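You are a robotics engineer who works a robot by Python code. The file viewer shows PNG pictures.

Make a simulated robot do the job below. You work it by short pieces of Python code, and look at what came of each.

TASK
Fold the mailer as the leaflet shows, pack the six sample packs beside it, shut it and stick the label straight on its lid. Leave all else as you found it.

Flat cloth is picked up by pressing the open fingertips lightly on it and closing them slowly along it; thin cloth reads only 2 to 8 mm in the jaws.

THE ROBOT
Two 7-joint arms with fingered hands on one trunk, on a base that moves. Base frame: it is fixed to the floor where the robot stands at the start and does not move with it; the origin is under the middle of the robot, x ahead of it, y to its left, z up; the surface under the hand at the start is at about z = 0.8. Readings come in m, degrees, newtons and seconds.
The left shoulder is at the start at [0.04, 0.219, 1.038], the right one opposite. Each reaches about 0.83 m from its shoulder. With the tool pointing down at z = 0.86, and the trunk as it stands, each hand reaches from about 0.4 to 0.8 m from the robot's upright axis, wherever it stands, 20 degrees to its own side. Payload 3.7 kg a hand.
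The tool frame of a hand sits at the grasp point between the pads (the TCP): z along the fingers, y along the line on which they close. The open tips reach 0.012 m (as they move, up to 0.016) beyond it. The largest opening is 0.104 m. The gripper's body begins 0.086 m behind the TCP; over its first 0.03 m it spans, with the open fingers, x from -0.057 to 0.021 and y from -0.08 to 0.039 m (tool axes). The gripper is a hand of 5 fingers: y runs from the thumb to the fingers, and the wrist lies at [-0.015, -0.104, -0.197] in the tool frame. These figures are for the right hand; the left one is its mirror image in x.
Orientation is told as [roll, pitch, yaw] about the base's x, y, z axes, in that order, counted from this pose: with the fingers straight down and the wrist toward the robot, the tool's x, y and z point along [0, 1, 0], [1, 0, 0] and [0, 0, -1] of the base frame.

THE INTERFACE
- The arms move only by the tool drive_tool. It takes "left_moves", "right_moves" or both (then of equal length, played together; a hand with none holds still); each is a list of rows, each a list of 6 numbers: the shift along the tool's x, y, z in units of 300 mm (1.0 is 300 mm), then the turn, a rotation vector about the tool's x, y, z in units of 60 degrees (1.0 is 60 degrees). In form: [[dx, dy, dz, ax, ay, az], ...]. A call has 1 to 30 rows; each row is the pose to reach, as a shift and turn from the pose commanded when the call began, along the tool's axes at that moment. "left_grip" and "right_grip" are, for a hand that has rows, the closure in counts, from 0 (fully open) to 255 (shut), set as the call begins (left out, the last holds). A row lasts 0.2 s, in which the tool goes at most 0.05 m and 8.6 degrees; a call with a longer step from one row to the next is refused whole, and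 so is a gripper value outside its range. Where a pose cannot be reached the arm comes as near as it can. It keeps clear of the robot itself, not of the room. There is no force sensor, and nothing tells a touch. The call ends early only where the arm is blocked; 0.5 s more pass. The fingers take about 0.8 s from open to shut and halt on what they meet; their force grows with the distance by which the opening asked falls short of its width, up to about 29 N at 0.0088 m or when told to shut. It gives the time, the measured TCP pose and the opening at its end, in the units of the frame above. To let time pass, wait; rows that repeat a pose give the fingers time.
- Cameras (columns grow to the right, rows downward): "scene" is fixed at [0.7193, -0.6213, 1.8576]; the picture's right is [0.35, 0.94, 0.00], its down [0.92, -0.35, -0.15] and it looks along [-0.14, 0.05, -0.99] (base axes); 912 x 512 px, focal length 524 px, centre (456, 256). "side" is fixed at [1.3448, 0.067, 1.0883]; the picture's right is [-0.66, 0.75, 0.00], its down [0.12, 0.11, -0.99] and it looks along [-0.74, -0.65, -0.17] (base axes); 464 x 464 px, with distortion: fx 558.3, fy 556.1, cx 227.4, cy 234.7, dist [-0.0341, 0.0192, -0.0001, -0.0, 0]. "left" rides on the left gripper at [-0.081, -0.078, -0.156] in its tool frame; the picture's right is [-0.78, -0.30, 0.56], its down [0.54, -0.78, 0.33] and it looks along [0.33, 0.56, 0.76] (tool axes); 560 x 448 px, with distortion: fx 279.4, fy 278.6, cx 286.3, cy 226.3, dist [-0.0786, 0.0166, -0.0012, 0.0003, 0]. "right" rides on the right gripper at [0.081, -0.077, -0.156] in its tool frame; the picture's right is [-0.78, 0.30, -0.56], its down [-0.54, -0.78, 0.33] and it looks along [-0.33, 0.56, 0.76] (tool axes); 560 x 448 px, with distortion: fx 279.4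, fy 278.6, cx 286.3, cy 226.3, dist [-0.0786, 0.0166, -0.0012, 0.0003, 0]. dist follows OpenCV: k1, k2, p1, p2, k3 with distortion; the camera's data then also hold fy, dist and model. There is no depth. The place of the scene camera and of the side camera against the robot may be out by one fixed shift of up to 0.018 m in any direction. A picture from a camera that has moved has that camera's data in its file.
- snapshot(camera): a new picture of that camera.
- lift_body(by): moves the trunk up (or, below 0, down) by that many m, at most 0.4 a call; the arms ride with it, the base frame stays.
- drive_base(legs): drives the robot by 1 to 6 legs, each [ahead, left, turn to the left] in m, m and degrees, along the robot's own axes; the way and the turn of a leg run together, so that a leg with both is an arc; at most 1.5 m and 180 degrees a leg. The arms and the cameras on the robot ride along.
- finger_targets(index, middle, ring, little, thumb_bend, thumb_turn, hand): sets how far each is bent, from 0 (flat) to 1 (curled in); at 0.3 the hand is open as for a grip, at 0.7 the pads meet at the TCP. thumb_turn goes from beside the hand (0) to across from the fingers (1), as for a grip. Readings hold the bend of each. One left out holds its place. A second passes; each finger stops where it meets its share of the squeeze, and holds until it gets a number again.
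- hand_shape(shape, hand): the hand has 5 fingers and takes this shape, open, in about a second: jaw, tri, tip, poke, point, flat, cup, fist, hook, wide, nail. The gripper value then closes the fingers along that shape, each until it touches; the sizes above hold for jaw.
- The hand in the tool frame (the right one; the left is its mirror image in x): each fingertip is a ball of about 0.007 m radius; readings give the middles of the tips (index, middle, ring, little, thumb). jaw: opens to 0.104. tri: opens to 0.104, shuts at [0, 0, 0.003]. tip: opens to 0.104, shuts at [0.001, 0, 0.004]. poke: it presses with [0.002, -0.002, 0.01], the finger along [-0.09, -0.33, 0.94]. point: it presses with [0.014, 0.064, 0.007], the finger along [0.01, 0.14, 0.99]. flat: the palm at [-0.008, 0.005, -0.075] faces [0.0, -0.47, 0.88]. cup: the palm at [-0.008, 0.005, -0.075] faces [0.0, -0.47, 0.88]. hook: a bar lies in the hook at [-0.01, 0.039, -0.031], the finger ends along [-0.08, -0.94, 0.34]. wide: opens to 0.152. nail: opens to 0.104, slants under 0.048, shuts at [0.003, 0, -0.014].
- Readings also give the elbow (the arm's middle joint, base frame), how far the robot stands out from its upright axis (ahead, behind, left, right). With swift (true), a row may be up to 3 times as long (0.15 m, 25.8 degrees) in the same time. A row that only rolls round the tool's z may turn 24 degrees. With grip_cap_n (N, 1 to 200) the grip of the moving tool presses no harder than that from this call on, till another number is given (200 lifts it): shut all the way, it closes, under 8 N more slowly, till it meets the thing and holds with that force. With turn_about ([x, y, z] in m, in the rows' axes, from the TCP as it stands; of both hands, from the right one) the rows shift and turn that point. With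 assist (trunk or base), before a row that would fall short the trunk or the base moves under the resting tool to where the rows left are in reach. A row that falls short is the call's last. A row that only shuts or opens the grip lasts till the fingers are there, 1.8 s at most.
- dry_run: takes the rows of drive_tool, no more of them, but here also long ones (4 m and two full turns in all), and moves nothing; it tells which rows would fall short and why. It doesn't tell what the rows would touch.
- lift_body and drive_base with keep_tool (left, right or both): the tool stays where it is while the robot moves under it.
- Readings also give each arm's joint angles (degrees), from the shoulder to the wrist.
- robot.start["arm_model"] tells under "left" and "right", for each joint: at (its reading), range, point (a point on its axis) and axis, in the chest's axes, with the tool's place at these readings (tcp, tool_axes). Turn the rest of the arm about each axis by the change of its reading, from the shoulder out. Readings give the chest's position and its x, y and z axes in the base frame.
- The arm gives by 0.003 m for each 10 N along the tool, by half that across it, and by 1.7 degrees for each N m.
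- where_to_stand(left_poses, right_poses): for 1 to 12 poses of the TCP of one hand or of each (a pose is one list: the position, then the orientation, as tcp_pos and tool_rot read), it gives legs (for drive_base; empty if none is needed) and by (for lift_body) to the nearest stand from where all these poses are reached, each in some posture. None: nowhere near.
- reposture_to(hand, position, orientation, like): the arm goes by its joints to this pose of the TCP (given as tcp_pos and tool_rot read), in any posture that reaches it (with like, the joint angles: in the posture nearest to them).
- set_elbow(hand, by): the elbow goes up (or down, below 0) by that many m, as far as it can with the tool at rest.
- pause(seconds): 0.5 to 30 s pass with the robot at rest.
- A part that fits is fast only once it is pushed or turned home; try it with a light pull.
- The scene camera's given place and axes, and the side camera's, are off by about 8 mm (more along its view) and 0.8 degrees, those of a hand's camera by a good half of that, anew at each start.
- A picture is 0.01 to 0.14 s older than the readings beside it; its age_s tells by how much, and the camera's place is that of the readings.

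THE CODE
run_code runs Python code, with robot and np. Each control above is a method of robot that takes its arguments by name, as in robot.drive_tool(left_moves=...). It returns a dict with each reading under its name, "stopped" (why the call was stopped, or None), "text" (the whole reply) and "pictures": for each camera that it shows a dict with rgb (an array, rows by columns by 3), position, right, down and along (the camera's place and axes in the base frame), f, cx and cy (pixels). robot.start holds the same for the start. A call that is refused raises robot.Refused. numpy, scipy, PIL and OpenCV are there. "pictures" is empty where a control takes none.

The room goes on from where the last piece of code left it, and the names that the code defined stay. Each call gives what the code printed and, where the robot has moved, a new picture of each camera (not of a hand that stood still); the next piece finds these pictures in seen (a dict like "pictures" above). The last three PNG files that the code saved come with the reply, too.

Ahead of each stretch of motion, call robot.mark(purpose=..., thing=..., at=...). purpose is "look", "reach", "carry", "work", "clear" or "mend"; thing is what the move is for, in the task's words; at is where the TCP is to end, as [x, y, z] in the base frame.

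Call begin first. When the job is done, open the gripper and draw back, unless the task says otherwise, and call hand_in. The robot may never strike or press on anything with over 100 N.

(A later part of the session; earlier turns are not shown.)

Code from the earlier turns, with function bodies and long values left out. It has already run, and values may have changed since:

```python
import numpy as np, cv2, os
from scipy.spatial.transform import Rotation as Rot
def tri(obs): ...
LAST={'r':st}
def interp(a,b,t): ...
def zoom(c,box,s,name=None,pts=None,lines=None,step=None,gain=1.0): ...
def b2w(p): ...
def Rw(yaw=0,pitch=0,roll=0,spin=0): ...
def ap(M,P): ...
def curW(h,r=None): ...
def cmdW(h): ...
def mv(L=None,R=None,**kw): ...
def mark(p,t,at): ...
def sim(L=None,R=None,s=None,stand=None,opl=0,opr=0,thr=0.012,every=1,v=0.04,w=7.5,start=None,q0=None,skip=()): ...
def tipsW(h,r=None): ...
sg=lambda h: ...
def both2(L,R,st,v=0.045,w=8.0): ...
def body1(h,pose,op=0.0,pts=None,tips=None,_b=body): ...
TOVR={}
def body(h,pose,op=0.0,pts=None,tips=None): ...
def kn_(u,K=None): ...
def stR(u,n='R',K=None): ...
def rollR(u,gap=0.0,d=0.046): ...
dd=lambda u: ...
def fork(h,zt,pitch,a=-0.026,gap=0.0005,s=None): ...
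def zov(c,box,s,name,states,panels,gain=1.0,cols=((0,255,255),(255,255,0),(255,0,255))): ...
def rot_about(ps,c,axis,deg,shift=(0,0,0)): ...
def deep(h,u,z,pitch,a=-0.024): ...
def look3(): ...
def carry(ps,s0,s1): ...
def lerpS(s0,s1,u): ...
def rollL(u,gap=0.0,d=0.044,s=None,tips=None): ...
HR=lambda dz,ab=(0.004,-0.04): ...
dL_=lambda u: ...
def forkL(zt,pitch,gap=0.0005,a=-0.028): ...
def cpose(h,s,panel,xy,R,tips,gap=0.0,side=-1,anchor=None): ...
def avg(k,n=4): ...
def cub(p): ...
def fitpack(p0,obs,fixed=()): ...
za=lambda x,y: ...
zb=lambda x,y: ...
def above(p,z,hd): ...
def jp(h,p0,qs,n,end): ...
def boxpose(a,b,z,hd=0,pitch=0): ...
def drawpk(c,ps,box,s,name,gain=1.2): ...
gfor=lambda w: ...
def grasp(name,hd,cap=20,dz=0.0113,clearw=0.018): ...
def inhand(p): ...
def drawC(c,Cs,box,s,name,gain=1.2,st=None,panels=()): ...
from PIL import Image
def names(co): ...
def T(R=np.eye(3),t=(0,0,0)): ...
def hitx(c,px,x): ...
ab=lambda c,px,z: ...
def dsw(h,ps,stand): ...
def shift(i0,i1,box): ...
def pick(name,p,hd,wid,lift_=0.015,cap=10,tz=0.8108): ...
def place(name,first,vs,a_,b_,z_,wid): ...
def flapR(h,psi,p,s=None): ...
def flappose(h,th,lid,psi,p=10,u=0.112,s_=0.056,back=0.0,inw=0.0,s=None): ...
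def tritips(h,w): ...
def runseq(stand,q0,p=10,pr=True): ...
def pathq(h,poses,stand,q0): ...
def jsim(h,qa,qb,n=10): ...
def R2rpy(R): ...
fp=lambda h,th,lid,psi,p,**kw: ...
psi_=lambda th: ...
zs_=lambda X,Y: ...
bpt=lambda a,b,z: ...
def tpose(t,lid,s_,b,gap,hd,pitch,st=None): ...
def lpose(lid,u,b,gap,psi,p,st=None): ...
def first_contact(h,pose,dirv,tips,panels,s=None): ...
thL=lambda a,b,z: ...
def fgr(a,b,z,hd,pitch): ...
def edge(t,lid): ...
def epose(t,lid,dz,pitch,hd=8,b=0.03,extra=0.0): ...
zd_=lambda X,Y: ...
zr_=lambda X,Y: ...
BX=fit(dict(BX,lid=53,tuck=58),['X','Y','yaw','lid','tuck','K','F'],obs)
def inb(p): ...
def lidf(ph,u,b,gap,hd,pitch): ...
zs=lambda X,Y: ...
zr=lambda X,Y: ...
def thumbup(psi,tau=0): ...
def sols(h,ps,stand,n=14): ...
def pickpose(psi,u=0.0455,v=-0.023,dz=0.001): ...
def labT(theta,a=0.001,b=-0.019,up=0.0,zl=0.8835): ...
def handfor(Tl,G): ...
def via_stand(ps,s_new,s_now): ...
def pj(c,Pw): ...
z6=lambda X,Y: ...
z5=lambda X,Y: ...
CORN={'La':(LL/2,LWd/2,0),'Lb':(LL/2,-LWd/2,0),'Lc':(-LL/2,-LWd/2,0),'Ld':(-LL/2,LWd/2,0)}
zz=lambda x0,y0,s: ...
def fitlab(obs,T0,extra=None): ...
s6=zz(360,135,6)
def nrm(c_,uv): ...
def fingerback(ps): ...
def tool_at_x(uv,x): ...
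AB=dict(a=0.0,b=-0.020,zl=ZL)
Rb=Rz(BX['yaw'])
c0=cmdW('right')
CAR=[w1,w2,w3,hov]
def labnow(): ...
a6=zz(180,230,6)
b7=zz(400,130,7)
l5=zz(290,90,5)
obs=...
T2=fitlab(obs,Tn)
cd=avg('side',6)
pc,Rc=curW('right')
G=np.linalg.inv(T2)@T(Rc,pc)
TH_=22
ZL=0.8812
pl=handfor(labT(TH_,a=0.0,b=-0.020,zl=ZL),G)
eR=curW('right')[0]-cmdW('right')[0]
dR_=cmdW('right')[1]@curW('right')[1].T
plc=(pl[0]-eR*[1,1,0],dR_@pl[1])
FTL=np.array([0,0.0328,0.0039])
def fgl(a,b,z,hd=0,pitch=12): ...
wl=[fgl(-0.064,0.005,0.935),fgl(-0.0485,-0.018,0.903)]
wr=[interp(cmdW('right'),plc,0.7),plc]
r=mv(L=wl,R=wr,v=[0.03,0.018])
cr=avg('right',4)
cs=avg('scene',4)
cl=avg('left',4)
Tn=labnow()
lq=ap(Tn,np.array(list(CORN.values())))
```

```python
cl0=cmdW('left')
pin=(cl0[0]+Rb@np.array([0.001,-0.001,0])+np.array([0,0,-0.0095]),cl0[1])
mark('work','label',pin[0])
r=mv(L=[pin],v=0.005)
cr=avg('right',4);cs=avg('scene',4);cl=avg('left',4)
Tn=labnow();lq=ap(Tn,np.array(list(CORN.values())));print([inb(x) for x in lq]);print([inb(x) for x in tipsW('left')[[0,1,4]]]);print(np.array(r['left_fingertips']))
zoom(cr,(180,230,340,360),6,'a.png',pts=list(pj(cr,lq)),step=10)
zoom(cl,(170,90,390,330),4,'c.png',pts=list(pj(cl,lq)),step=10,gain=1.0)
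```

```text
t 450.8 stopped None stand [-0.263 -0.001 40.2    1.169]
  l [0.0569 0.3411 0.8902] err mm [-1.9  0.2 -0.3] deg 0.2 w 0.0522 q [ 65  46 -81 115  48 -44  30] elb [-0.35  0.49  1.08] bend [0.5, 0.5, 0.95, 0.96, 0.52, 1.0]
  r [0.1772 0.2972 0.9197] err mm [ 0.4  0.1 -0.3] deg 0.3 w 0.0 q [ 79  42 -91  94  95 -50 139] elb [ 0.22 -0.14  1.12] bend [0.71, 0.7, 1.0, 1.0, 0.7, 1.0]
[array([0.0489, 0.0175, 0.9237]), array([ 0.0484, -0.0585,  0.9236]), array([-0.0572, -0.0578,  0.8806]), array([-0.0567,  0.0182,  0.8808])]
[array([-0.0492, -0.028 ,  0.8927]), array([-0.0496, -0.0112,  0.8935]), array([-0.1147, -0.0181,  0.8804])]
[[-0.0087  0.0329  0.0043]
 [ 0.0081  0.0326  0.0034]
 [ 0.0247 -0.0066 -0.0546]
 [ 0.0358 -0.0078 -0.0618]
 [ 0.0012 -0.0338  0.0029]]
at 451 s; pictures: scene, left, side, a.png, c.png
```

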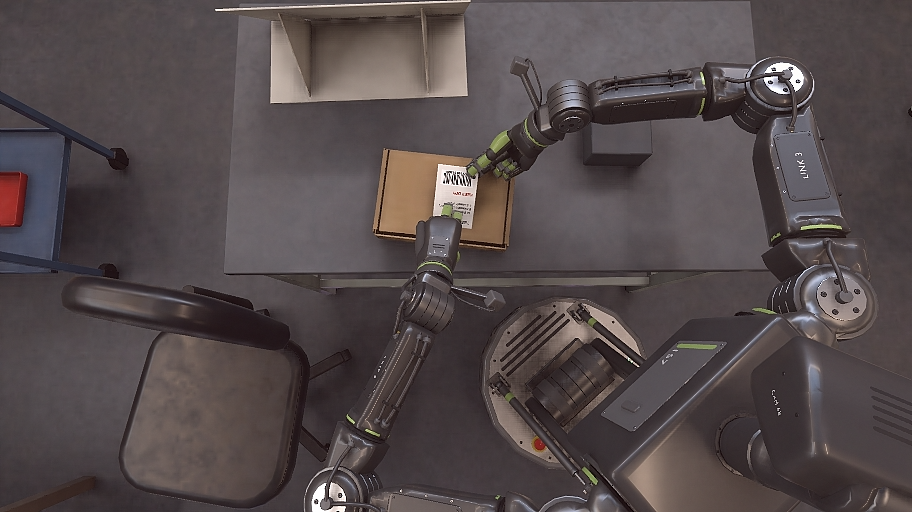

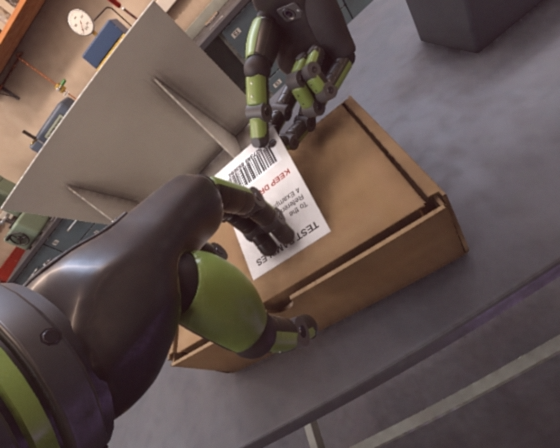

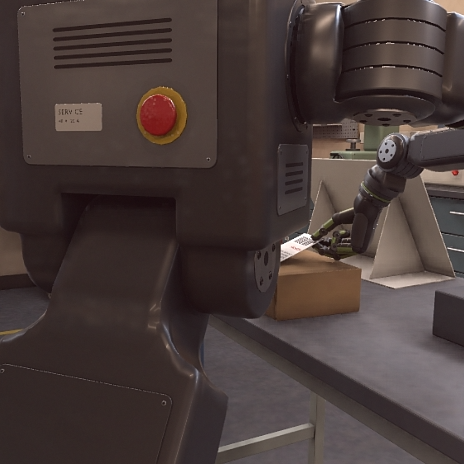

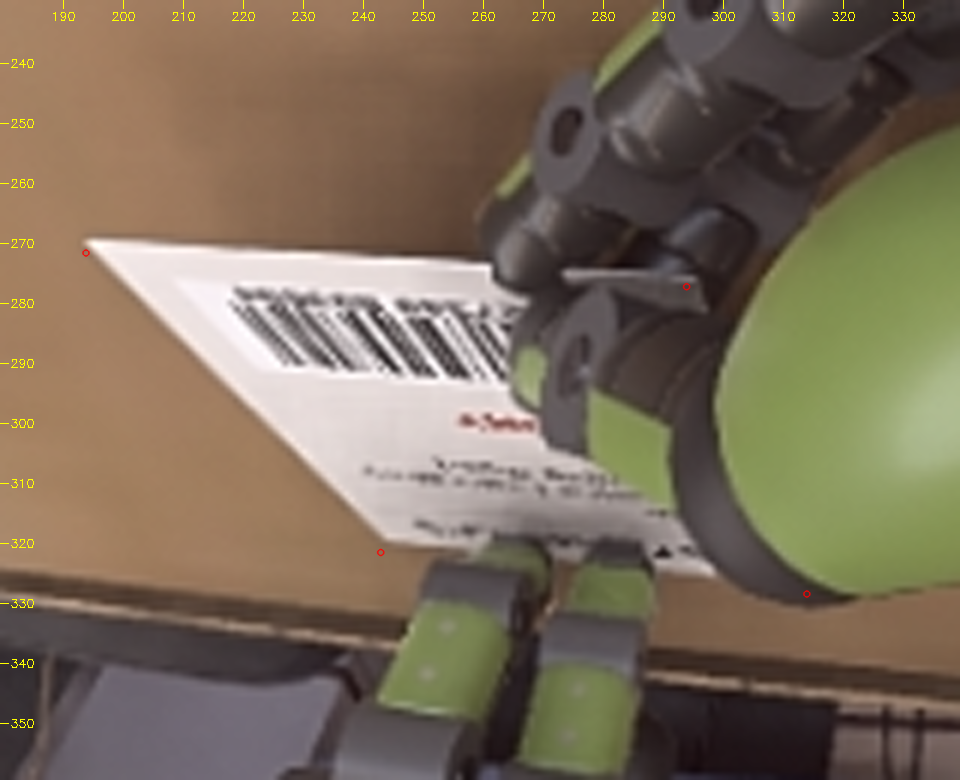

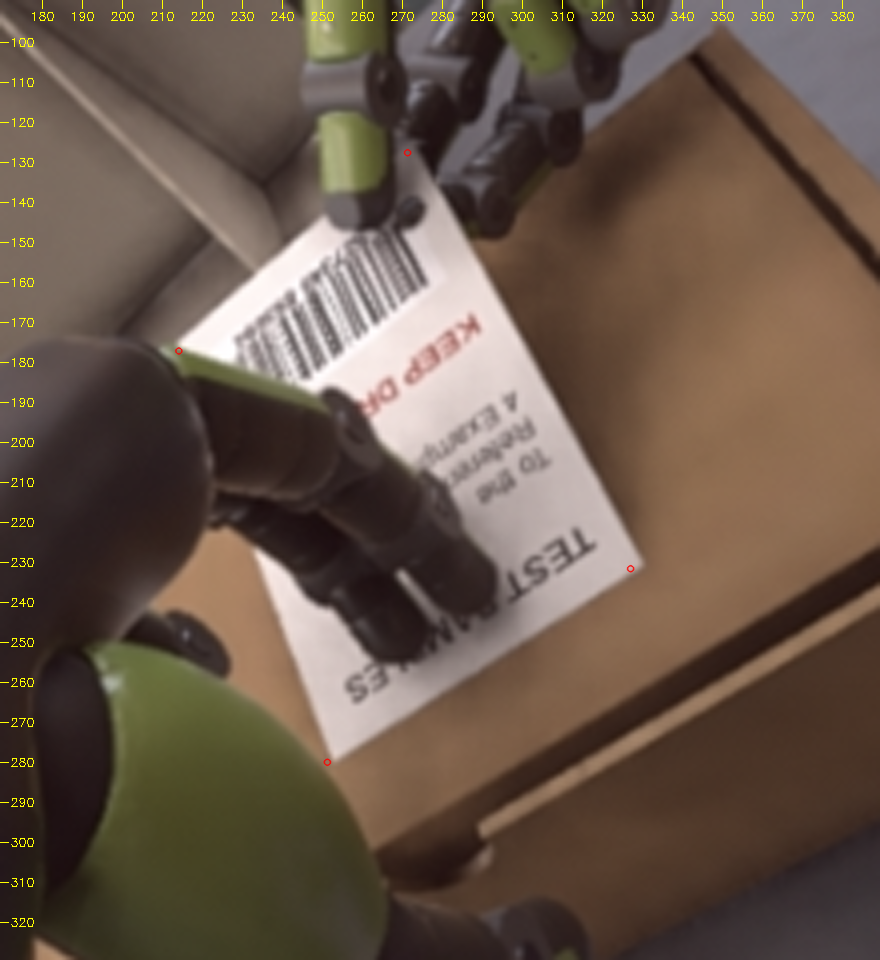

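```python
c0=cmdW('right');cl0=cmdW('left')
dv=lambda ps,a,b,z:(ps[0]+Rb@np.array([a,b,0])+np.array([0,0,z]),ps[1])
wr=[dv(c0,0,0,0.004),dv(c0,0.001,0,0.005),dv(c0,0.034,0,0.004),dv(c0,0.048,-0.02,0.012),dv(c0,0.05,-0.06,0.04)]
wl=[dv(cl0,0,0,-0.0005),dv(cl0,0,0,-0.001),dv(cl0,0,0,-0.0025),dv(cl0,0.001,0,-0.0045),dv(cl0,0.001,0,-0.005)]
TOVR['right']=tritips('right',0.018)
vv=[0.01,0.01,0.011,0.015,0.03]
sim(L=wl,R=wr,s=BX,opl=0.5,opr=0,thr=0.03,v=vv,every=2)
mark('clear','label',wr[-1][0])
r=mv(L=wl,R=wr,v=vv,gr=gfor(0.018))
cr=avg('right',4);cs=avg('scene',4);cl=avg('left',4)
Tg=labT(0,a=0,b=-0.02,zl=0.8812);lq=ap(Tg,np.array(list(CORN.values())));print([inb(x) for x in tipsW('left')[[0,1,4]]]);print(np.array(r['left_fingertips']))
zoom(cr,(100,150,340,360),4,'a.png',pts=list(pj(cr,lq)),step=10)
zoom(cs,(400,130,540,250),7,'b.png',pts=list(pj(cs,lq)),step=10,gain=1.0)
zoom(cl,(170,90,390,330),4,'c.png',pts=list(pj(cl,lq)),step=10,gain=1.0)
```

```text
0 l [0.059 0.341 0.89 ] [ 65  46 -81 115  48 -44  31] F/tip:15 F/thumb:29 lid/tip:2 lid/fing:23 tuck/tip:24 | r [0.177 0.297 0.924] [ 79  43 -90  95  95 -50 139] K/tip:25 K/fing:17 lid/tip:13 lid/fing:12 dR/fing:23 eKR/fing:26 sR/fing:23 rR/fing:23 iR/fing:23
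2 l [0.059 0.341 0.889] [ 65  46 -81 115  48 -44  31] F/tip:15 F/thumb:28 lid/tip:1 lid/fing:22 tuck/tip:23 | r [0.186 0.296 0.925] [ 79  43 -90  93  96 -51 137] K/tip:20 K/fing:15 lid/tip:14 lid/fing:13 dR/fing:25 eKR/fing:26 sR/fing:24 rR/fing:24 iR/fing:24
4 l [0.059 0.341 0.888] [ 64  46 -81 115  48 -44  30] F/tip:16 F/thumb:28 lid/tip:0 lid/fing:22 tuck/tip:23 | r [0.202 0.294 0.924] [ 78  43 -88  90  98 -52 133] K/tip:15 K/fing:13 lid/tip:13 lid/fing:12 eKR/fing:30 sR/fing:28 rR/fing:29 iR/fing:29
6 l [0.059 0.341 0.887] [ 64  45 -80 115  47 -44  30] F/tip:15 F/thumb:27 lid/tip:-1 lid/fing:20 tuck/tip:23 | r [0.216 0.282 0.928] [ 78  45 -87  89 100 -54 130] K/tip:18 K/fing:20 lid/tip:18 lid/fing:20
8 l [0.06  0.341 0.886] [ 64  45 -80 115  47 -45  30] F/tip:15 F/thumb:26 lid/tip:-2 lid/fing:19 tuck/tip:24 | r [0.22  0.251 0.946] [ 79  51 -86  94 101 -56 129] 
9 l [0.06  0.341 0.885] [ 63  45 -80 115  47 -45  30] F/tip:15 F/thumb:26 lid/tip:-3 lid/fing:19 tuck/tip:24 | r [0.219 0.231 0.96 ] [ 79  55 -85  98 102 -57 130] 
t 453.7 stopped None stand [-0.265 -0.002 40.2    1.173]
  l [0.059  0.3409 0.884 ] err mm [-0.8  0.1 -1.5] deg 0.2 w 0.0513 q [ 65  46 -82 114  47 -43  31] elb [-0.35  0.49  1.08] bend [0.5, 0.5, 0.95, 0.96, 0.52, 1.0]
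  r [0.2204 0.2318 0.9605] err mm [1.5 0.5 0.5] deg 0.2 w 0.0183 q [ 80  54 -86  97 102 -57 130] elb [ 0.21 -0.2   1.14] bend [0.63, 0.63, 0.95, 0.96, 0.63, 1.0]
[array([-0.0475, -0.0284,  0.8872]), array([-0.0468, -0.0106,  0.8871]), array([-0.1126, -0.018 ,  0.8742])]
[[-0.0092  0.0326  0.0035]
 [ 0.0086  0.0333  0.0038]
 [ 0.0247 -0.0066 -0.0546]
 [ 0.0358 -0.0078 -0.0618]
 [ 0.0012 -0.0338  0.0029]]
at 454 s; pictures: scene, right, left, side, a.png, b.png, c.png
```

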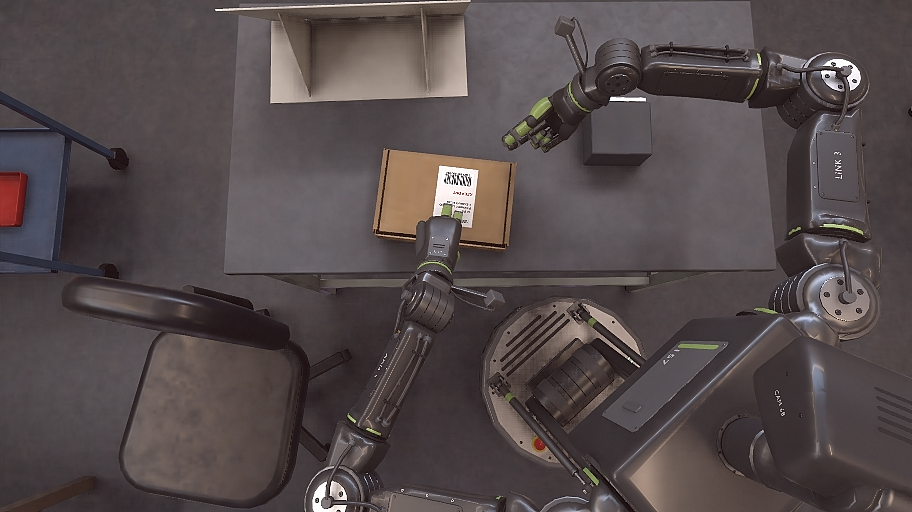

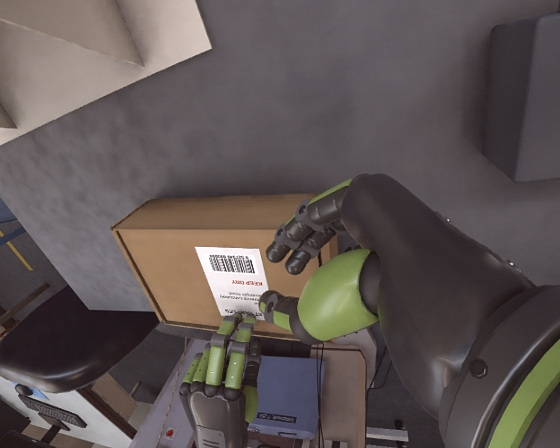

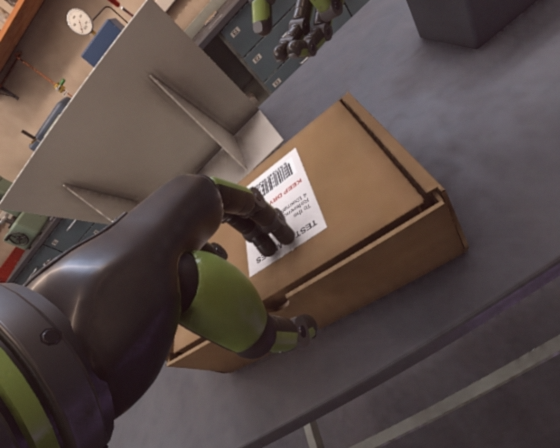

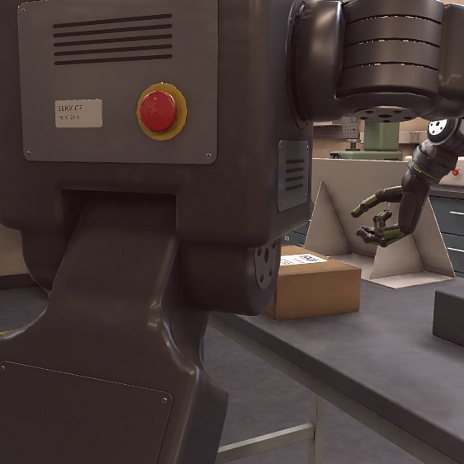

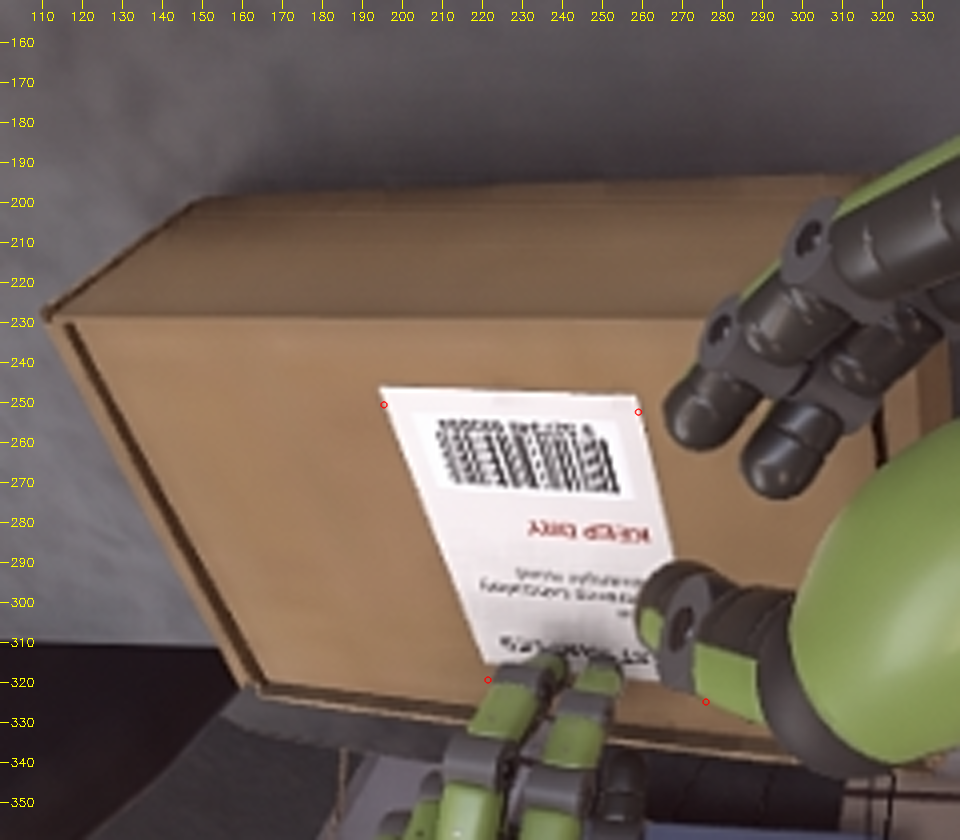

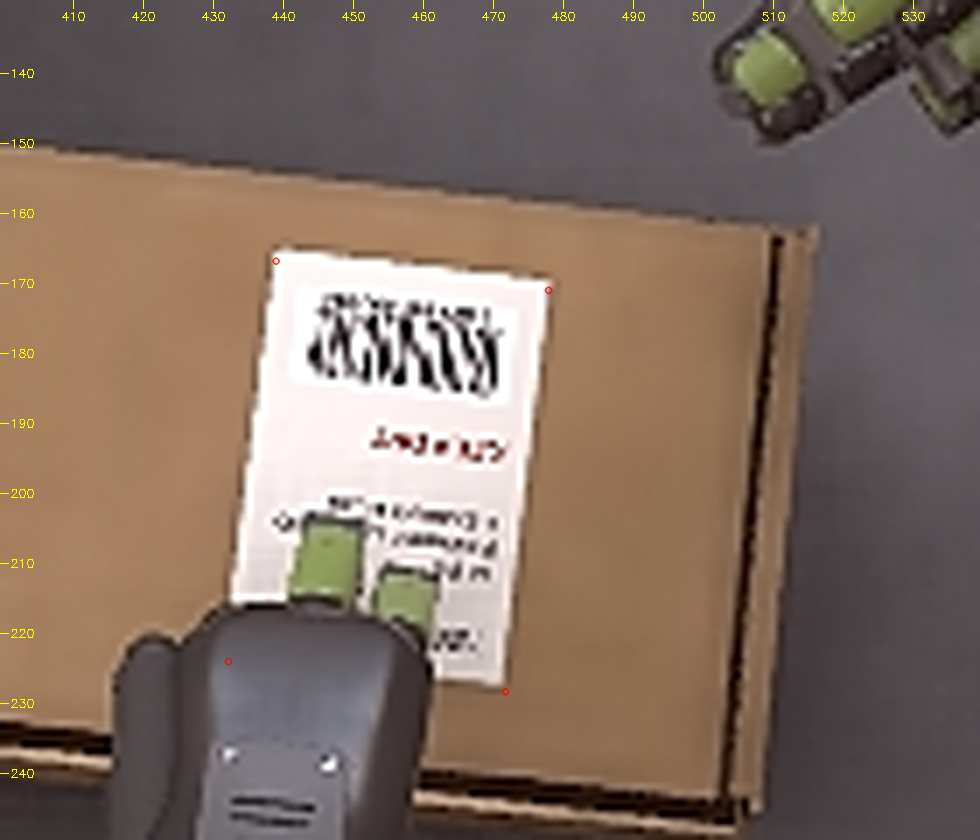

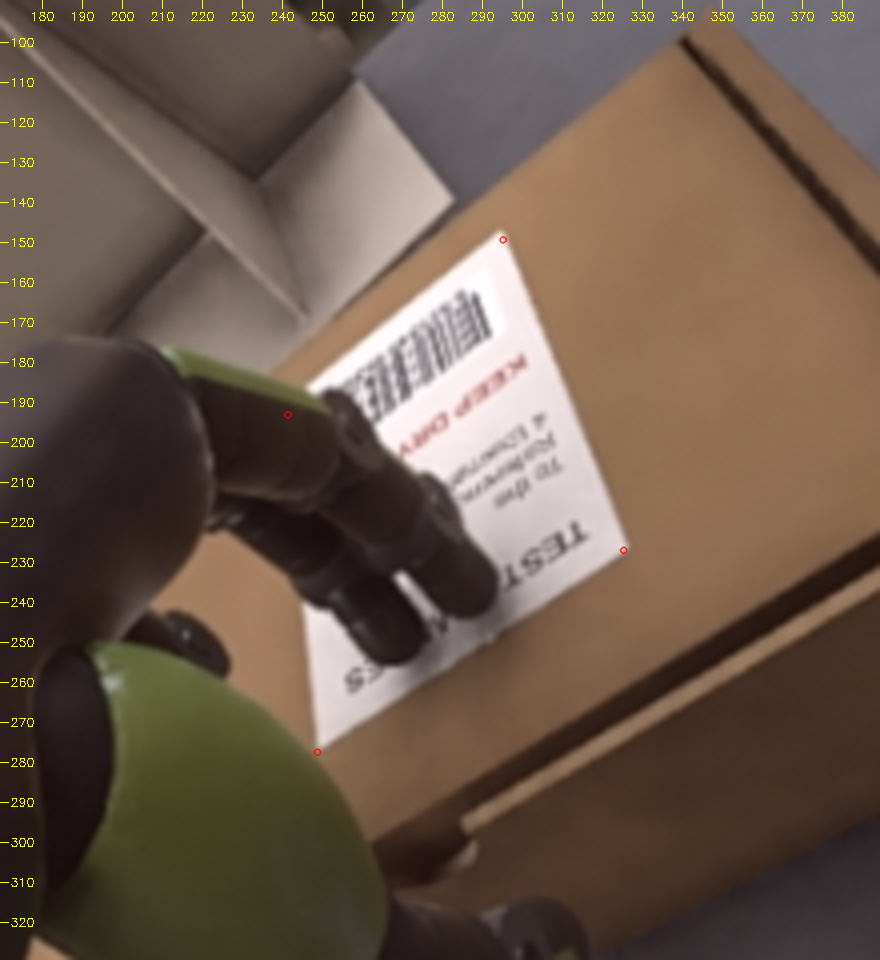

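```python
def prs3(a,b,z,pitch=1.5):
    R_=Rw(yaw=BX['yaw'],pitch=pitch);return (bpt(a,b,z)-R_@np.array([0,0,0.0035]),R_)
wl=[prs3(-0.080,-0.02,0.903,5),prs3(-0.06,-0.02,0.912,2),prs3(-0.01,-0.02,0.908),prs3(0.002,-0.02,0.897),prs3(0.002,-0.02,0.886),prs3(0.002,-0.02,0.886),prs3(0.002,-0.02,0.886)]
TOVR['left']=tritips('left',0.066)
vv=[0.015,0.025,0.03,0.018,0.006,0.01,0.01]
sim(L=wl,s=BX,opl=0.6,opr=0,thr=0.012,v=vv,every=1)
mark('work','label',wl[-1][0])
r=mv(L=wl,v=vv,gl=gfor(0.066))
cr=avg('right',4);cs=avg('scene',4);cl=avg('left',4)
print([inb(x) for x in tipsW('left')[[0,1,4]]]);print(np.array(r['left_fingertips']))
zoom(cr,(100,150,340,360),4,'a.png',pts=list(pj(cr,lq)),step=10)
zoom(cl,(170,150,420,400),4,'c.png',pts=list(pj(cl,lq)),step=10,gain=1.0)
```

```text
0 l [0.059 0.34  0.896] [ 68  44 -83 113  52 -48  30] lid/tip:7
1 l [0.059 0.34  0.906] [ 71  42 -83 113  57 -52  29] 
2 l [0.079 0.337 0.915] [ 74  37 -83 107  61 -56  27] 
3 l [0.104 0.334 0.913] [ 75  33 -83 102  62 -56  26] 
4 l [0.128 0.331 0.911] [ 75  28 -83  96  62 -56  24] 
5 l [0.14 0.33 0.9 ] [ 74  26 -83  93  62 -55  23] lid/tip:5
6 l [0.14  0.33  0.895] [ 74  26 -83  93  61 -54  23] lid/tip:0
7 l [0.14  0.33  0.889] [ 73  26 -83  92  61 -54  23] lid/tip:-6
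8 l [0.14  0.33  0.889] [ 73  26 -83  92  61 -54  23] lid/tip:-6
9 l [0.14  0.33  0.889] [ 73  26 -83  92  61 -54  23] lid/tip:-6
t 455.8 stopped None stand [-0.265 -0.002 40.2    1.173]
  l [0.1421 0.3297 0.8925] err mm [1.7 0.1 3. ] deg 0.6 w 0.0645 q [ 74  26 -84  93  61 -53  24] elb [-0.24  0.47  1.09] bend [0.44, 0.45, 0.95, 0.96, 0.45, 0.99]
  r [0.2203 0.2322 0.9603] err mm [1.4 0.9 0.3] deg 0.3 w 0.0183 q [ 82  54 -89  97 104 -55 130] elb [ 0.22 -0.2   1.15] bend [0.63, 0.63, 0.95, 0.96, 0.63, 1.0]
[array([ 0.0444, -0.0292,  0.8893]), array([ 0.0431, -0.0107,  0.8889]), array([-0.0368, -0.0201,  0.8884])]
[[-0.0095  0.0407  0.0043]
 [ 0.009   0.0393  0.0048]
 [ 0.0247 -0.0066 -0.0546]
 [ 0.0358 -0.0078 -0.0618]
 [-0.0005 -0.0406  0.0029]]
at 456 s; pictures: scene, left, side, a.png, c.png
```

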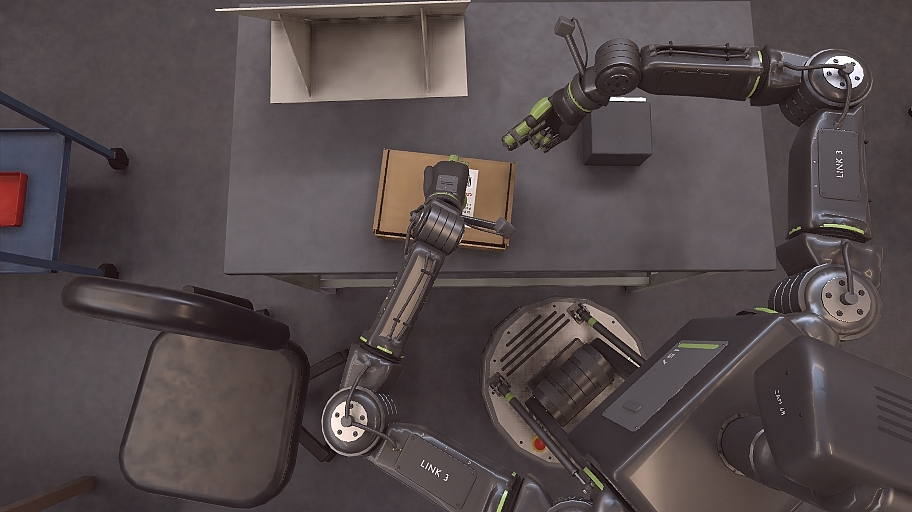

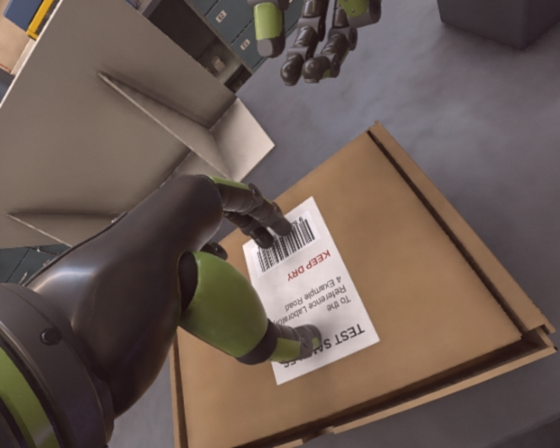

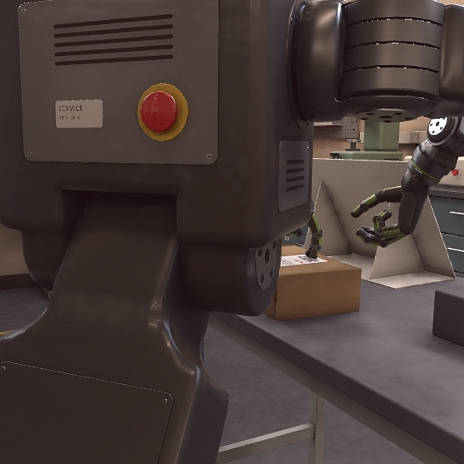

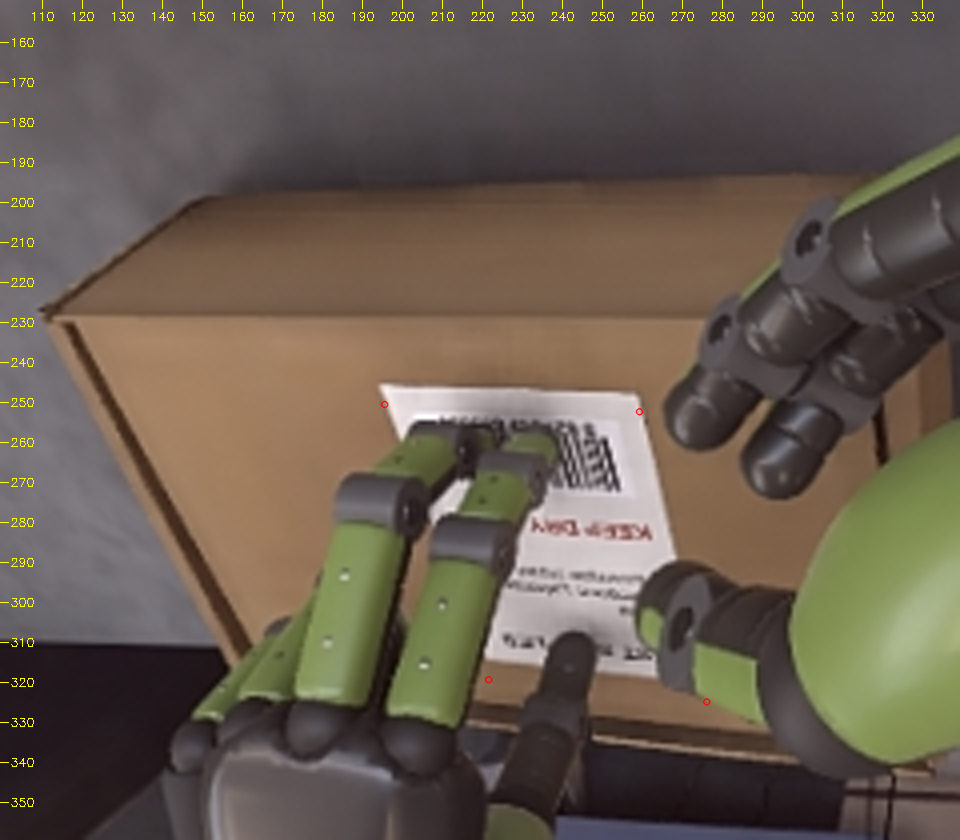

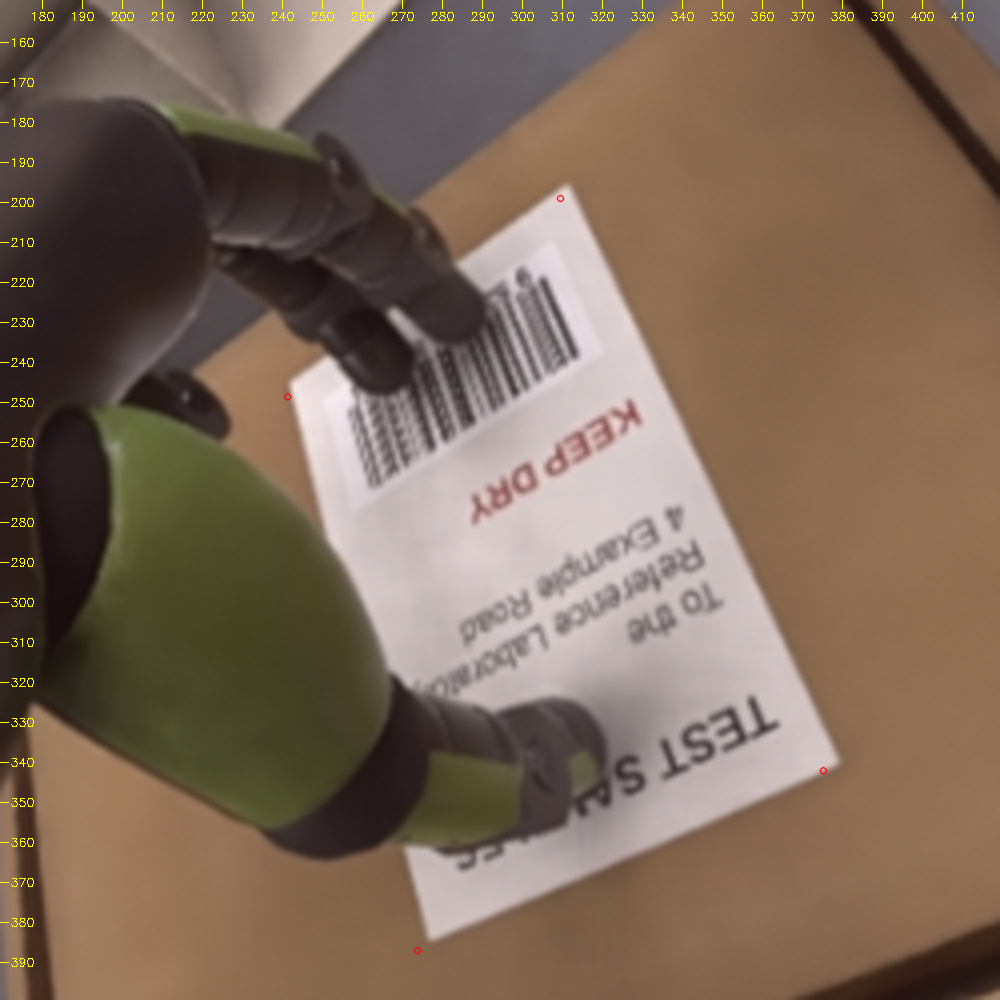

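```python
cr0=cr;cs0=cs
cl0=cmdW('left')
wl=[dv(cl0,0,0,0.002),dv(cl0,-0.009,0,0.002)]
mark('work','label',wl[-1][0])
r=mv(L=wl,v=[0.003,0.003])
cr=avg('right',6);cs=avg('scene',4);cl=avg('left',4)
print([inb(x) for x in tipsW('left')[[0,1,4]]]);print(np.array(r['left_fingertips']))
i0=zoom(cr0,(170,215,290,340),5,step=10);i1=zoom(cr,(170,215,290,340),5,step=10)
Image.fromarray(np.hstack([i0,i1])).save('a.png')
zoom(cl,(170,150,420,400),4,'c.png',pts=list(pj(cl,lq)),step=10,gain=1.0)
```

```text
t 456.9 stopped None stand [-0.264 -0.003 40.2    1.172]
  l [0.1313 0.3313 0.8917] err mm [-0.1  0.6  0.2] deg 0.3 w 0.0651 q [ 74  28 -84  95  61 -53  24] elb [-0.25  0.47  1.1 ] bend [0.44, 0.44, 0.95, 0.96, 0.45, 0.99]
  r [0.2204 0.2322 0.9602] err mm [1.5 1.  0.2] deg 0.3 w 0.0183 q [ 82  54 -89  98 104 -55 130] elb [ 0.22 -0.2   1.15] bend [0.63, 0.63, 0.95, 0.96, 0.63, 1.0]
[array([ 0.0336, -0.0289,  0.8885]), array([ 0.0333, -0.0119,  0.8887]), array([-0.0477, -0.02  ,  0.8877])]
[[-0.0095  0.0407  0.0043]
 [ 0.0075  0.0404  0.0042]
 [ 0.0247 -0.0066 -0.0546]
 [ 0.0358 -0.0078 -0.0618]
 [-0.0005 -0.0406  0.0029]]
at 457 s; pictures: scene, left, side, a.png, c.png
```

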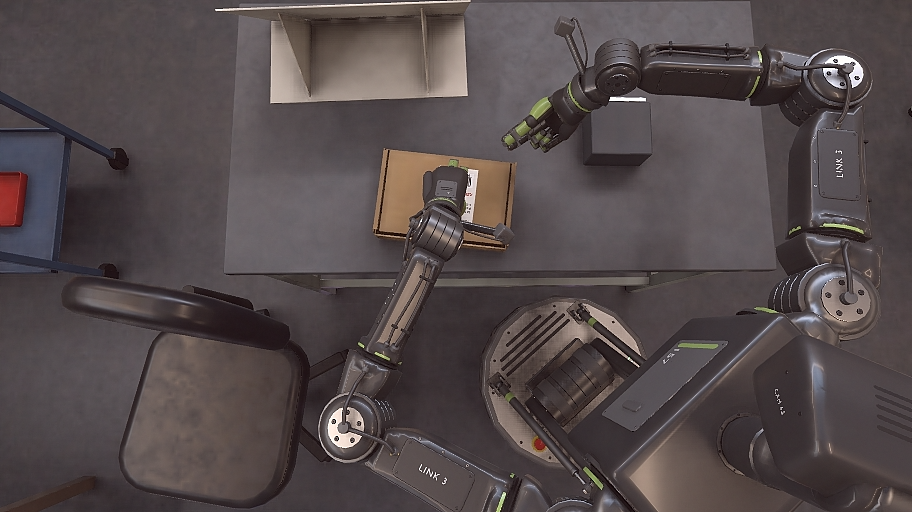

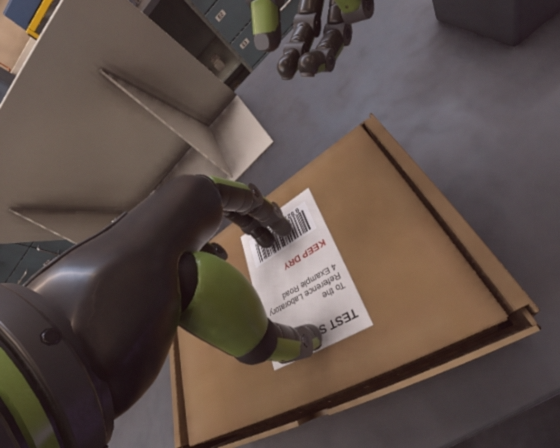

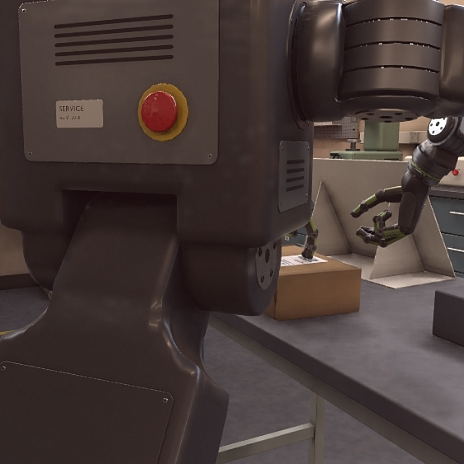

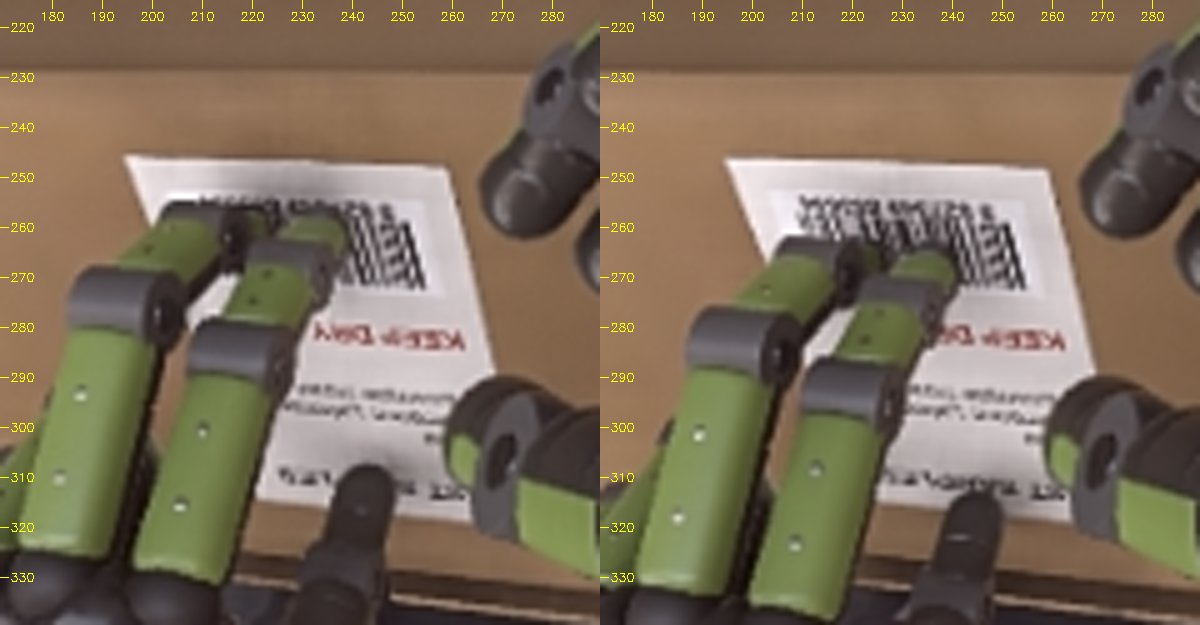

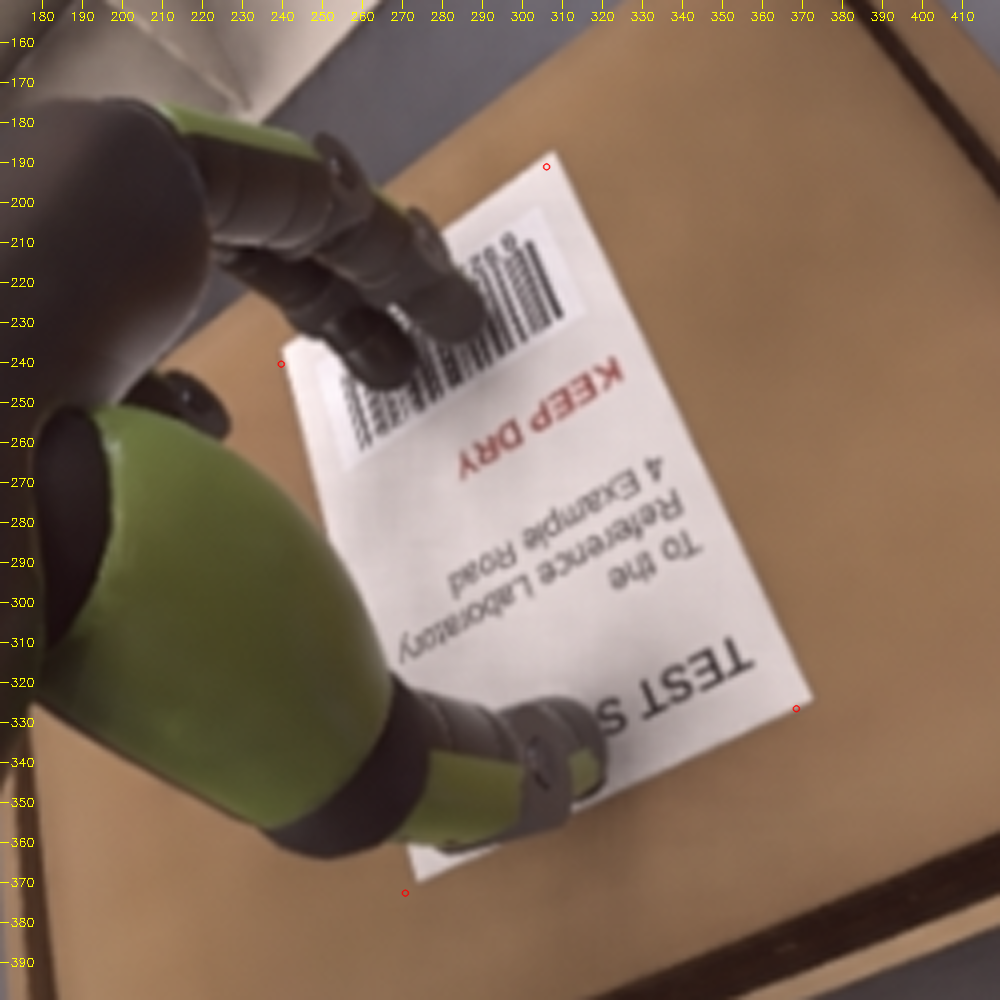

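```python
cl0=cmdW('left')
wl=[dv(cl0,0,0,-0.0055)]*3
mark('work','label',wl[-1][0])
r=mv(L=wl,v=0.003)
cr1=cr;cr=avg('right',6);cl=avg('left',4)
print([inb(x) for x in tipsW('left')[[0,1,4]]]);print(np.array(r['left_fingertips']))
i0=zoom(cr1,(170,215,290,345),5,step=10);i1=zoom(cr,(170,215,290,345),5,step=10)
Image.fromarray(np.hstack([i0,i1])).save('a.png')
```

```text
t 457.8 stopped None stand [-0.264 -0.002 40.2    1.173]
  l [0.133  0.3306 0.8899] err mm [ 1.6 -0.2  3.9] deg 0.7 w 0.0647 q [ 74  28 -84  95  60 -53  24] elb [-0.25  0.47  1.09] bend [0.44, 0.45, 0.95, 0.96, 0.45, 0.99]
  r [0.2202 0.2321 0.9603] err mm [1.3 0.8 0.3] deg 0.3 w 0.0183 q [ 82  54 -89  97 104 -55 129] elb [ 0.22 -0.2   1.15] bend [0.63, 0.63, 0.95, 0.96, 0.63, 1.0]
[array([ 0.0354, -0.0295,  0.887 ]), array([ 0.0346, -0.0103,  0.8868]), array([-0.0459, -0.0205,  0.8856])]
[[-0.0095  0.0407  0.0043]
 [ 0.0097  0.0399  0.0046]
 [ 0.0247 -0.0066 -0.0546]
 [ 0.0358 -0.0078 -0.0618]
 [-0.0005 -0.0406  0.0029]]
at 458 s; pictures: scene, side, a.png
```

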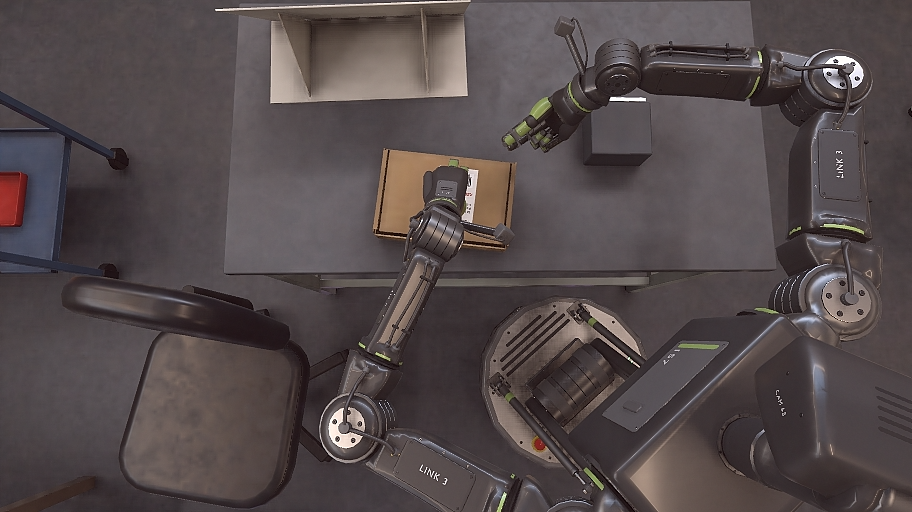

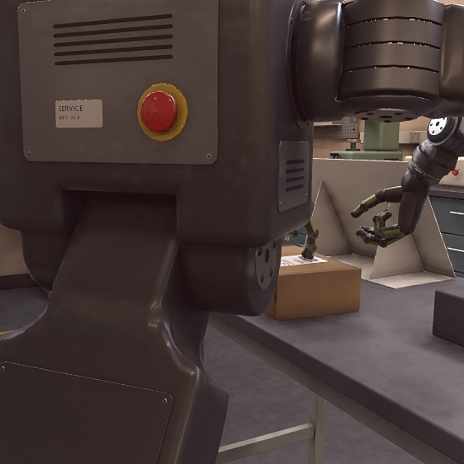

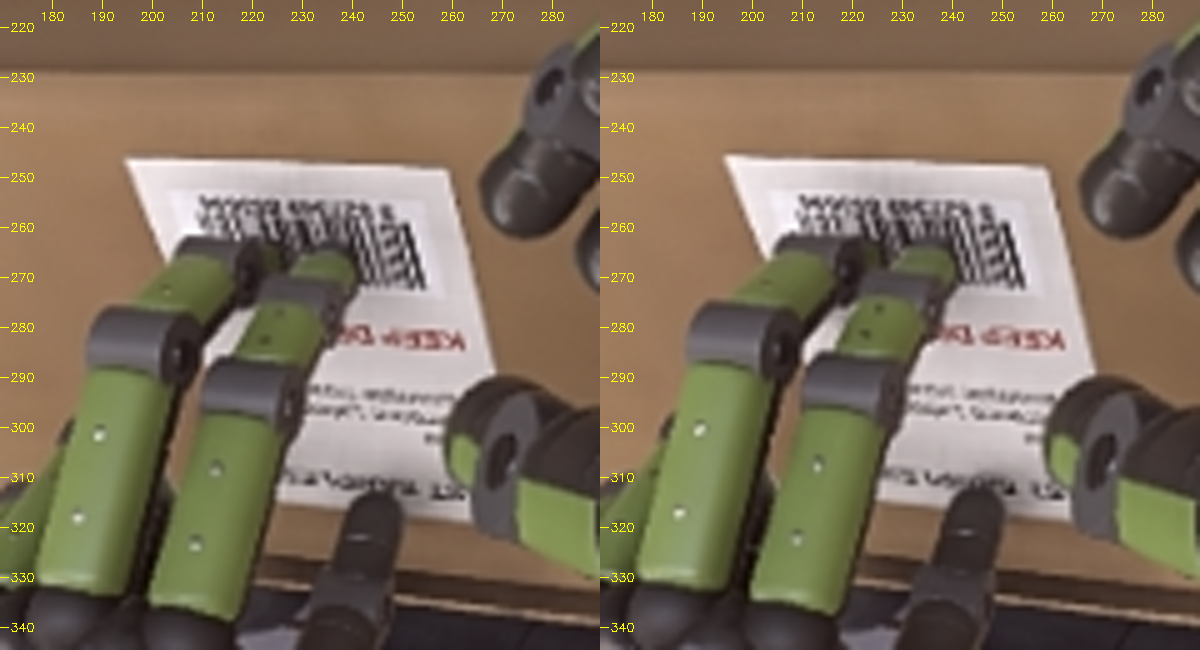

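```python
cl0=cmdW('left')
wl=[dv(cl0,0,0,0.002),dv(cl0,-0.002,0.008,0.002)]
mark('work','label',wl[-1][0])
r=mv(L=wl,v=0.003)
cr2=cr;cr=avg('right',6);cl=avg('left',4)
print([inb(x) for x in tipsW('left')[[0,1,4]]]);print(np.array(r['left_fingertips']))
i0=zoom(cr2,(100,190,290,345),3,step=10);i1=zoom(cr,(100,190,290,345),3,step=10)
Image.fromarray(np.hstack([i0,i1])).save('a.png')
i0=zoom(cr2,(170,215,290,345),5,step=10);i1=zoom(cr,(170,215,290,345),5,step=10)
Image.fromarray(np.hstack([i0,i1])).save('b.png')
```

```text
t 459.1 stopped None stand [-0.263 -0.002 40.2    1.173]
  l [0.1311 0.3368 0.8907] err mm [ 0.6 -2.2  2.7] deg 0.6 w 0.0669 q [ 74  29 -84  94  62 -52  22] elb [-0.25  0.47  1.09] bend [0.46, 0.45, 0.95, 0.97, 0.44, 0.99]
  r [0.2203 0.232  0.9604] err mm [1.4 0.7 0.4] deg 0.1 w 0.0183 q [ 82  54 -89  97 104 -55 129] elb [ 0.22 -0.2   1.15] bend [0.63, 0.63, 0.95, 0.96, 0.63, 1.0]
[array([ 0.0307, -0.0238,  0.887 ]), array([ 0.0315, -0.0057,  0.8885]), array([-0.0484, -0.0155,  0.8861])]
[[-0.0096  0.0387  0.0049]
 [ 0.0085  0.0395  0.0036]
 [ 0.0249 -0.0075 -0.0557]
 [ 0.0361 -0.008  -0.0628]
 [-0.0016 -0.0404  0.0033]]
at 459 s; pictures: scene, left, side, a.png, b.png
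```

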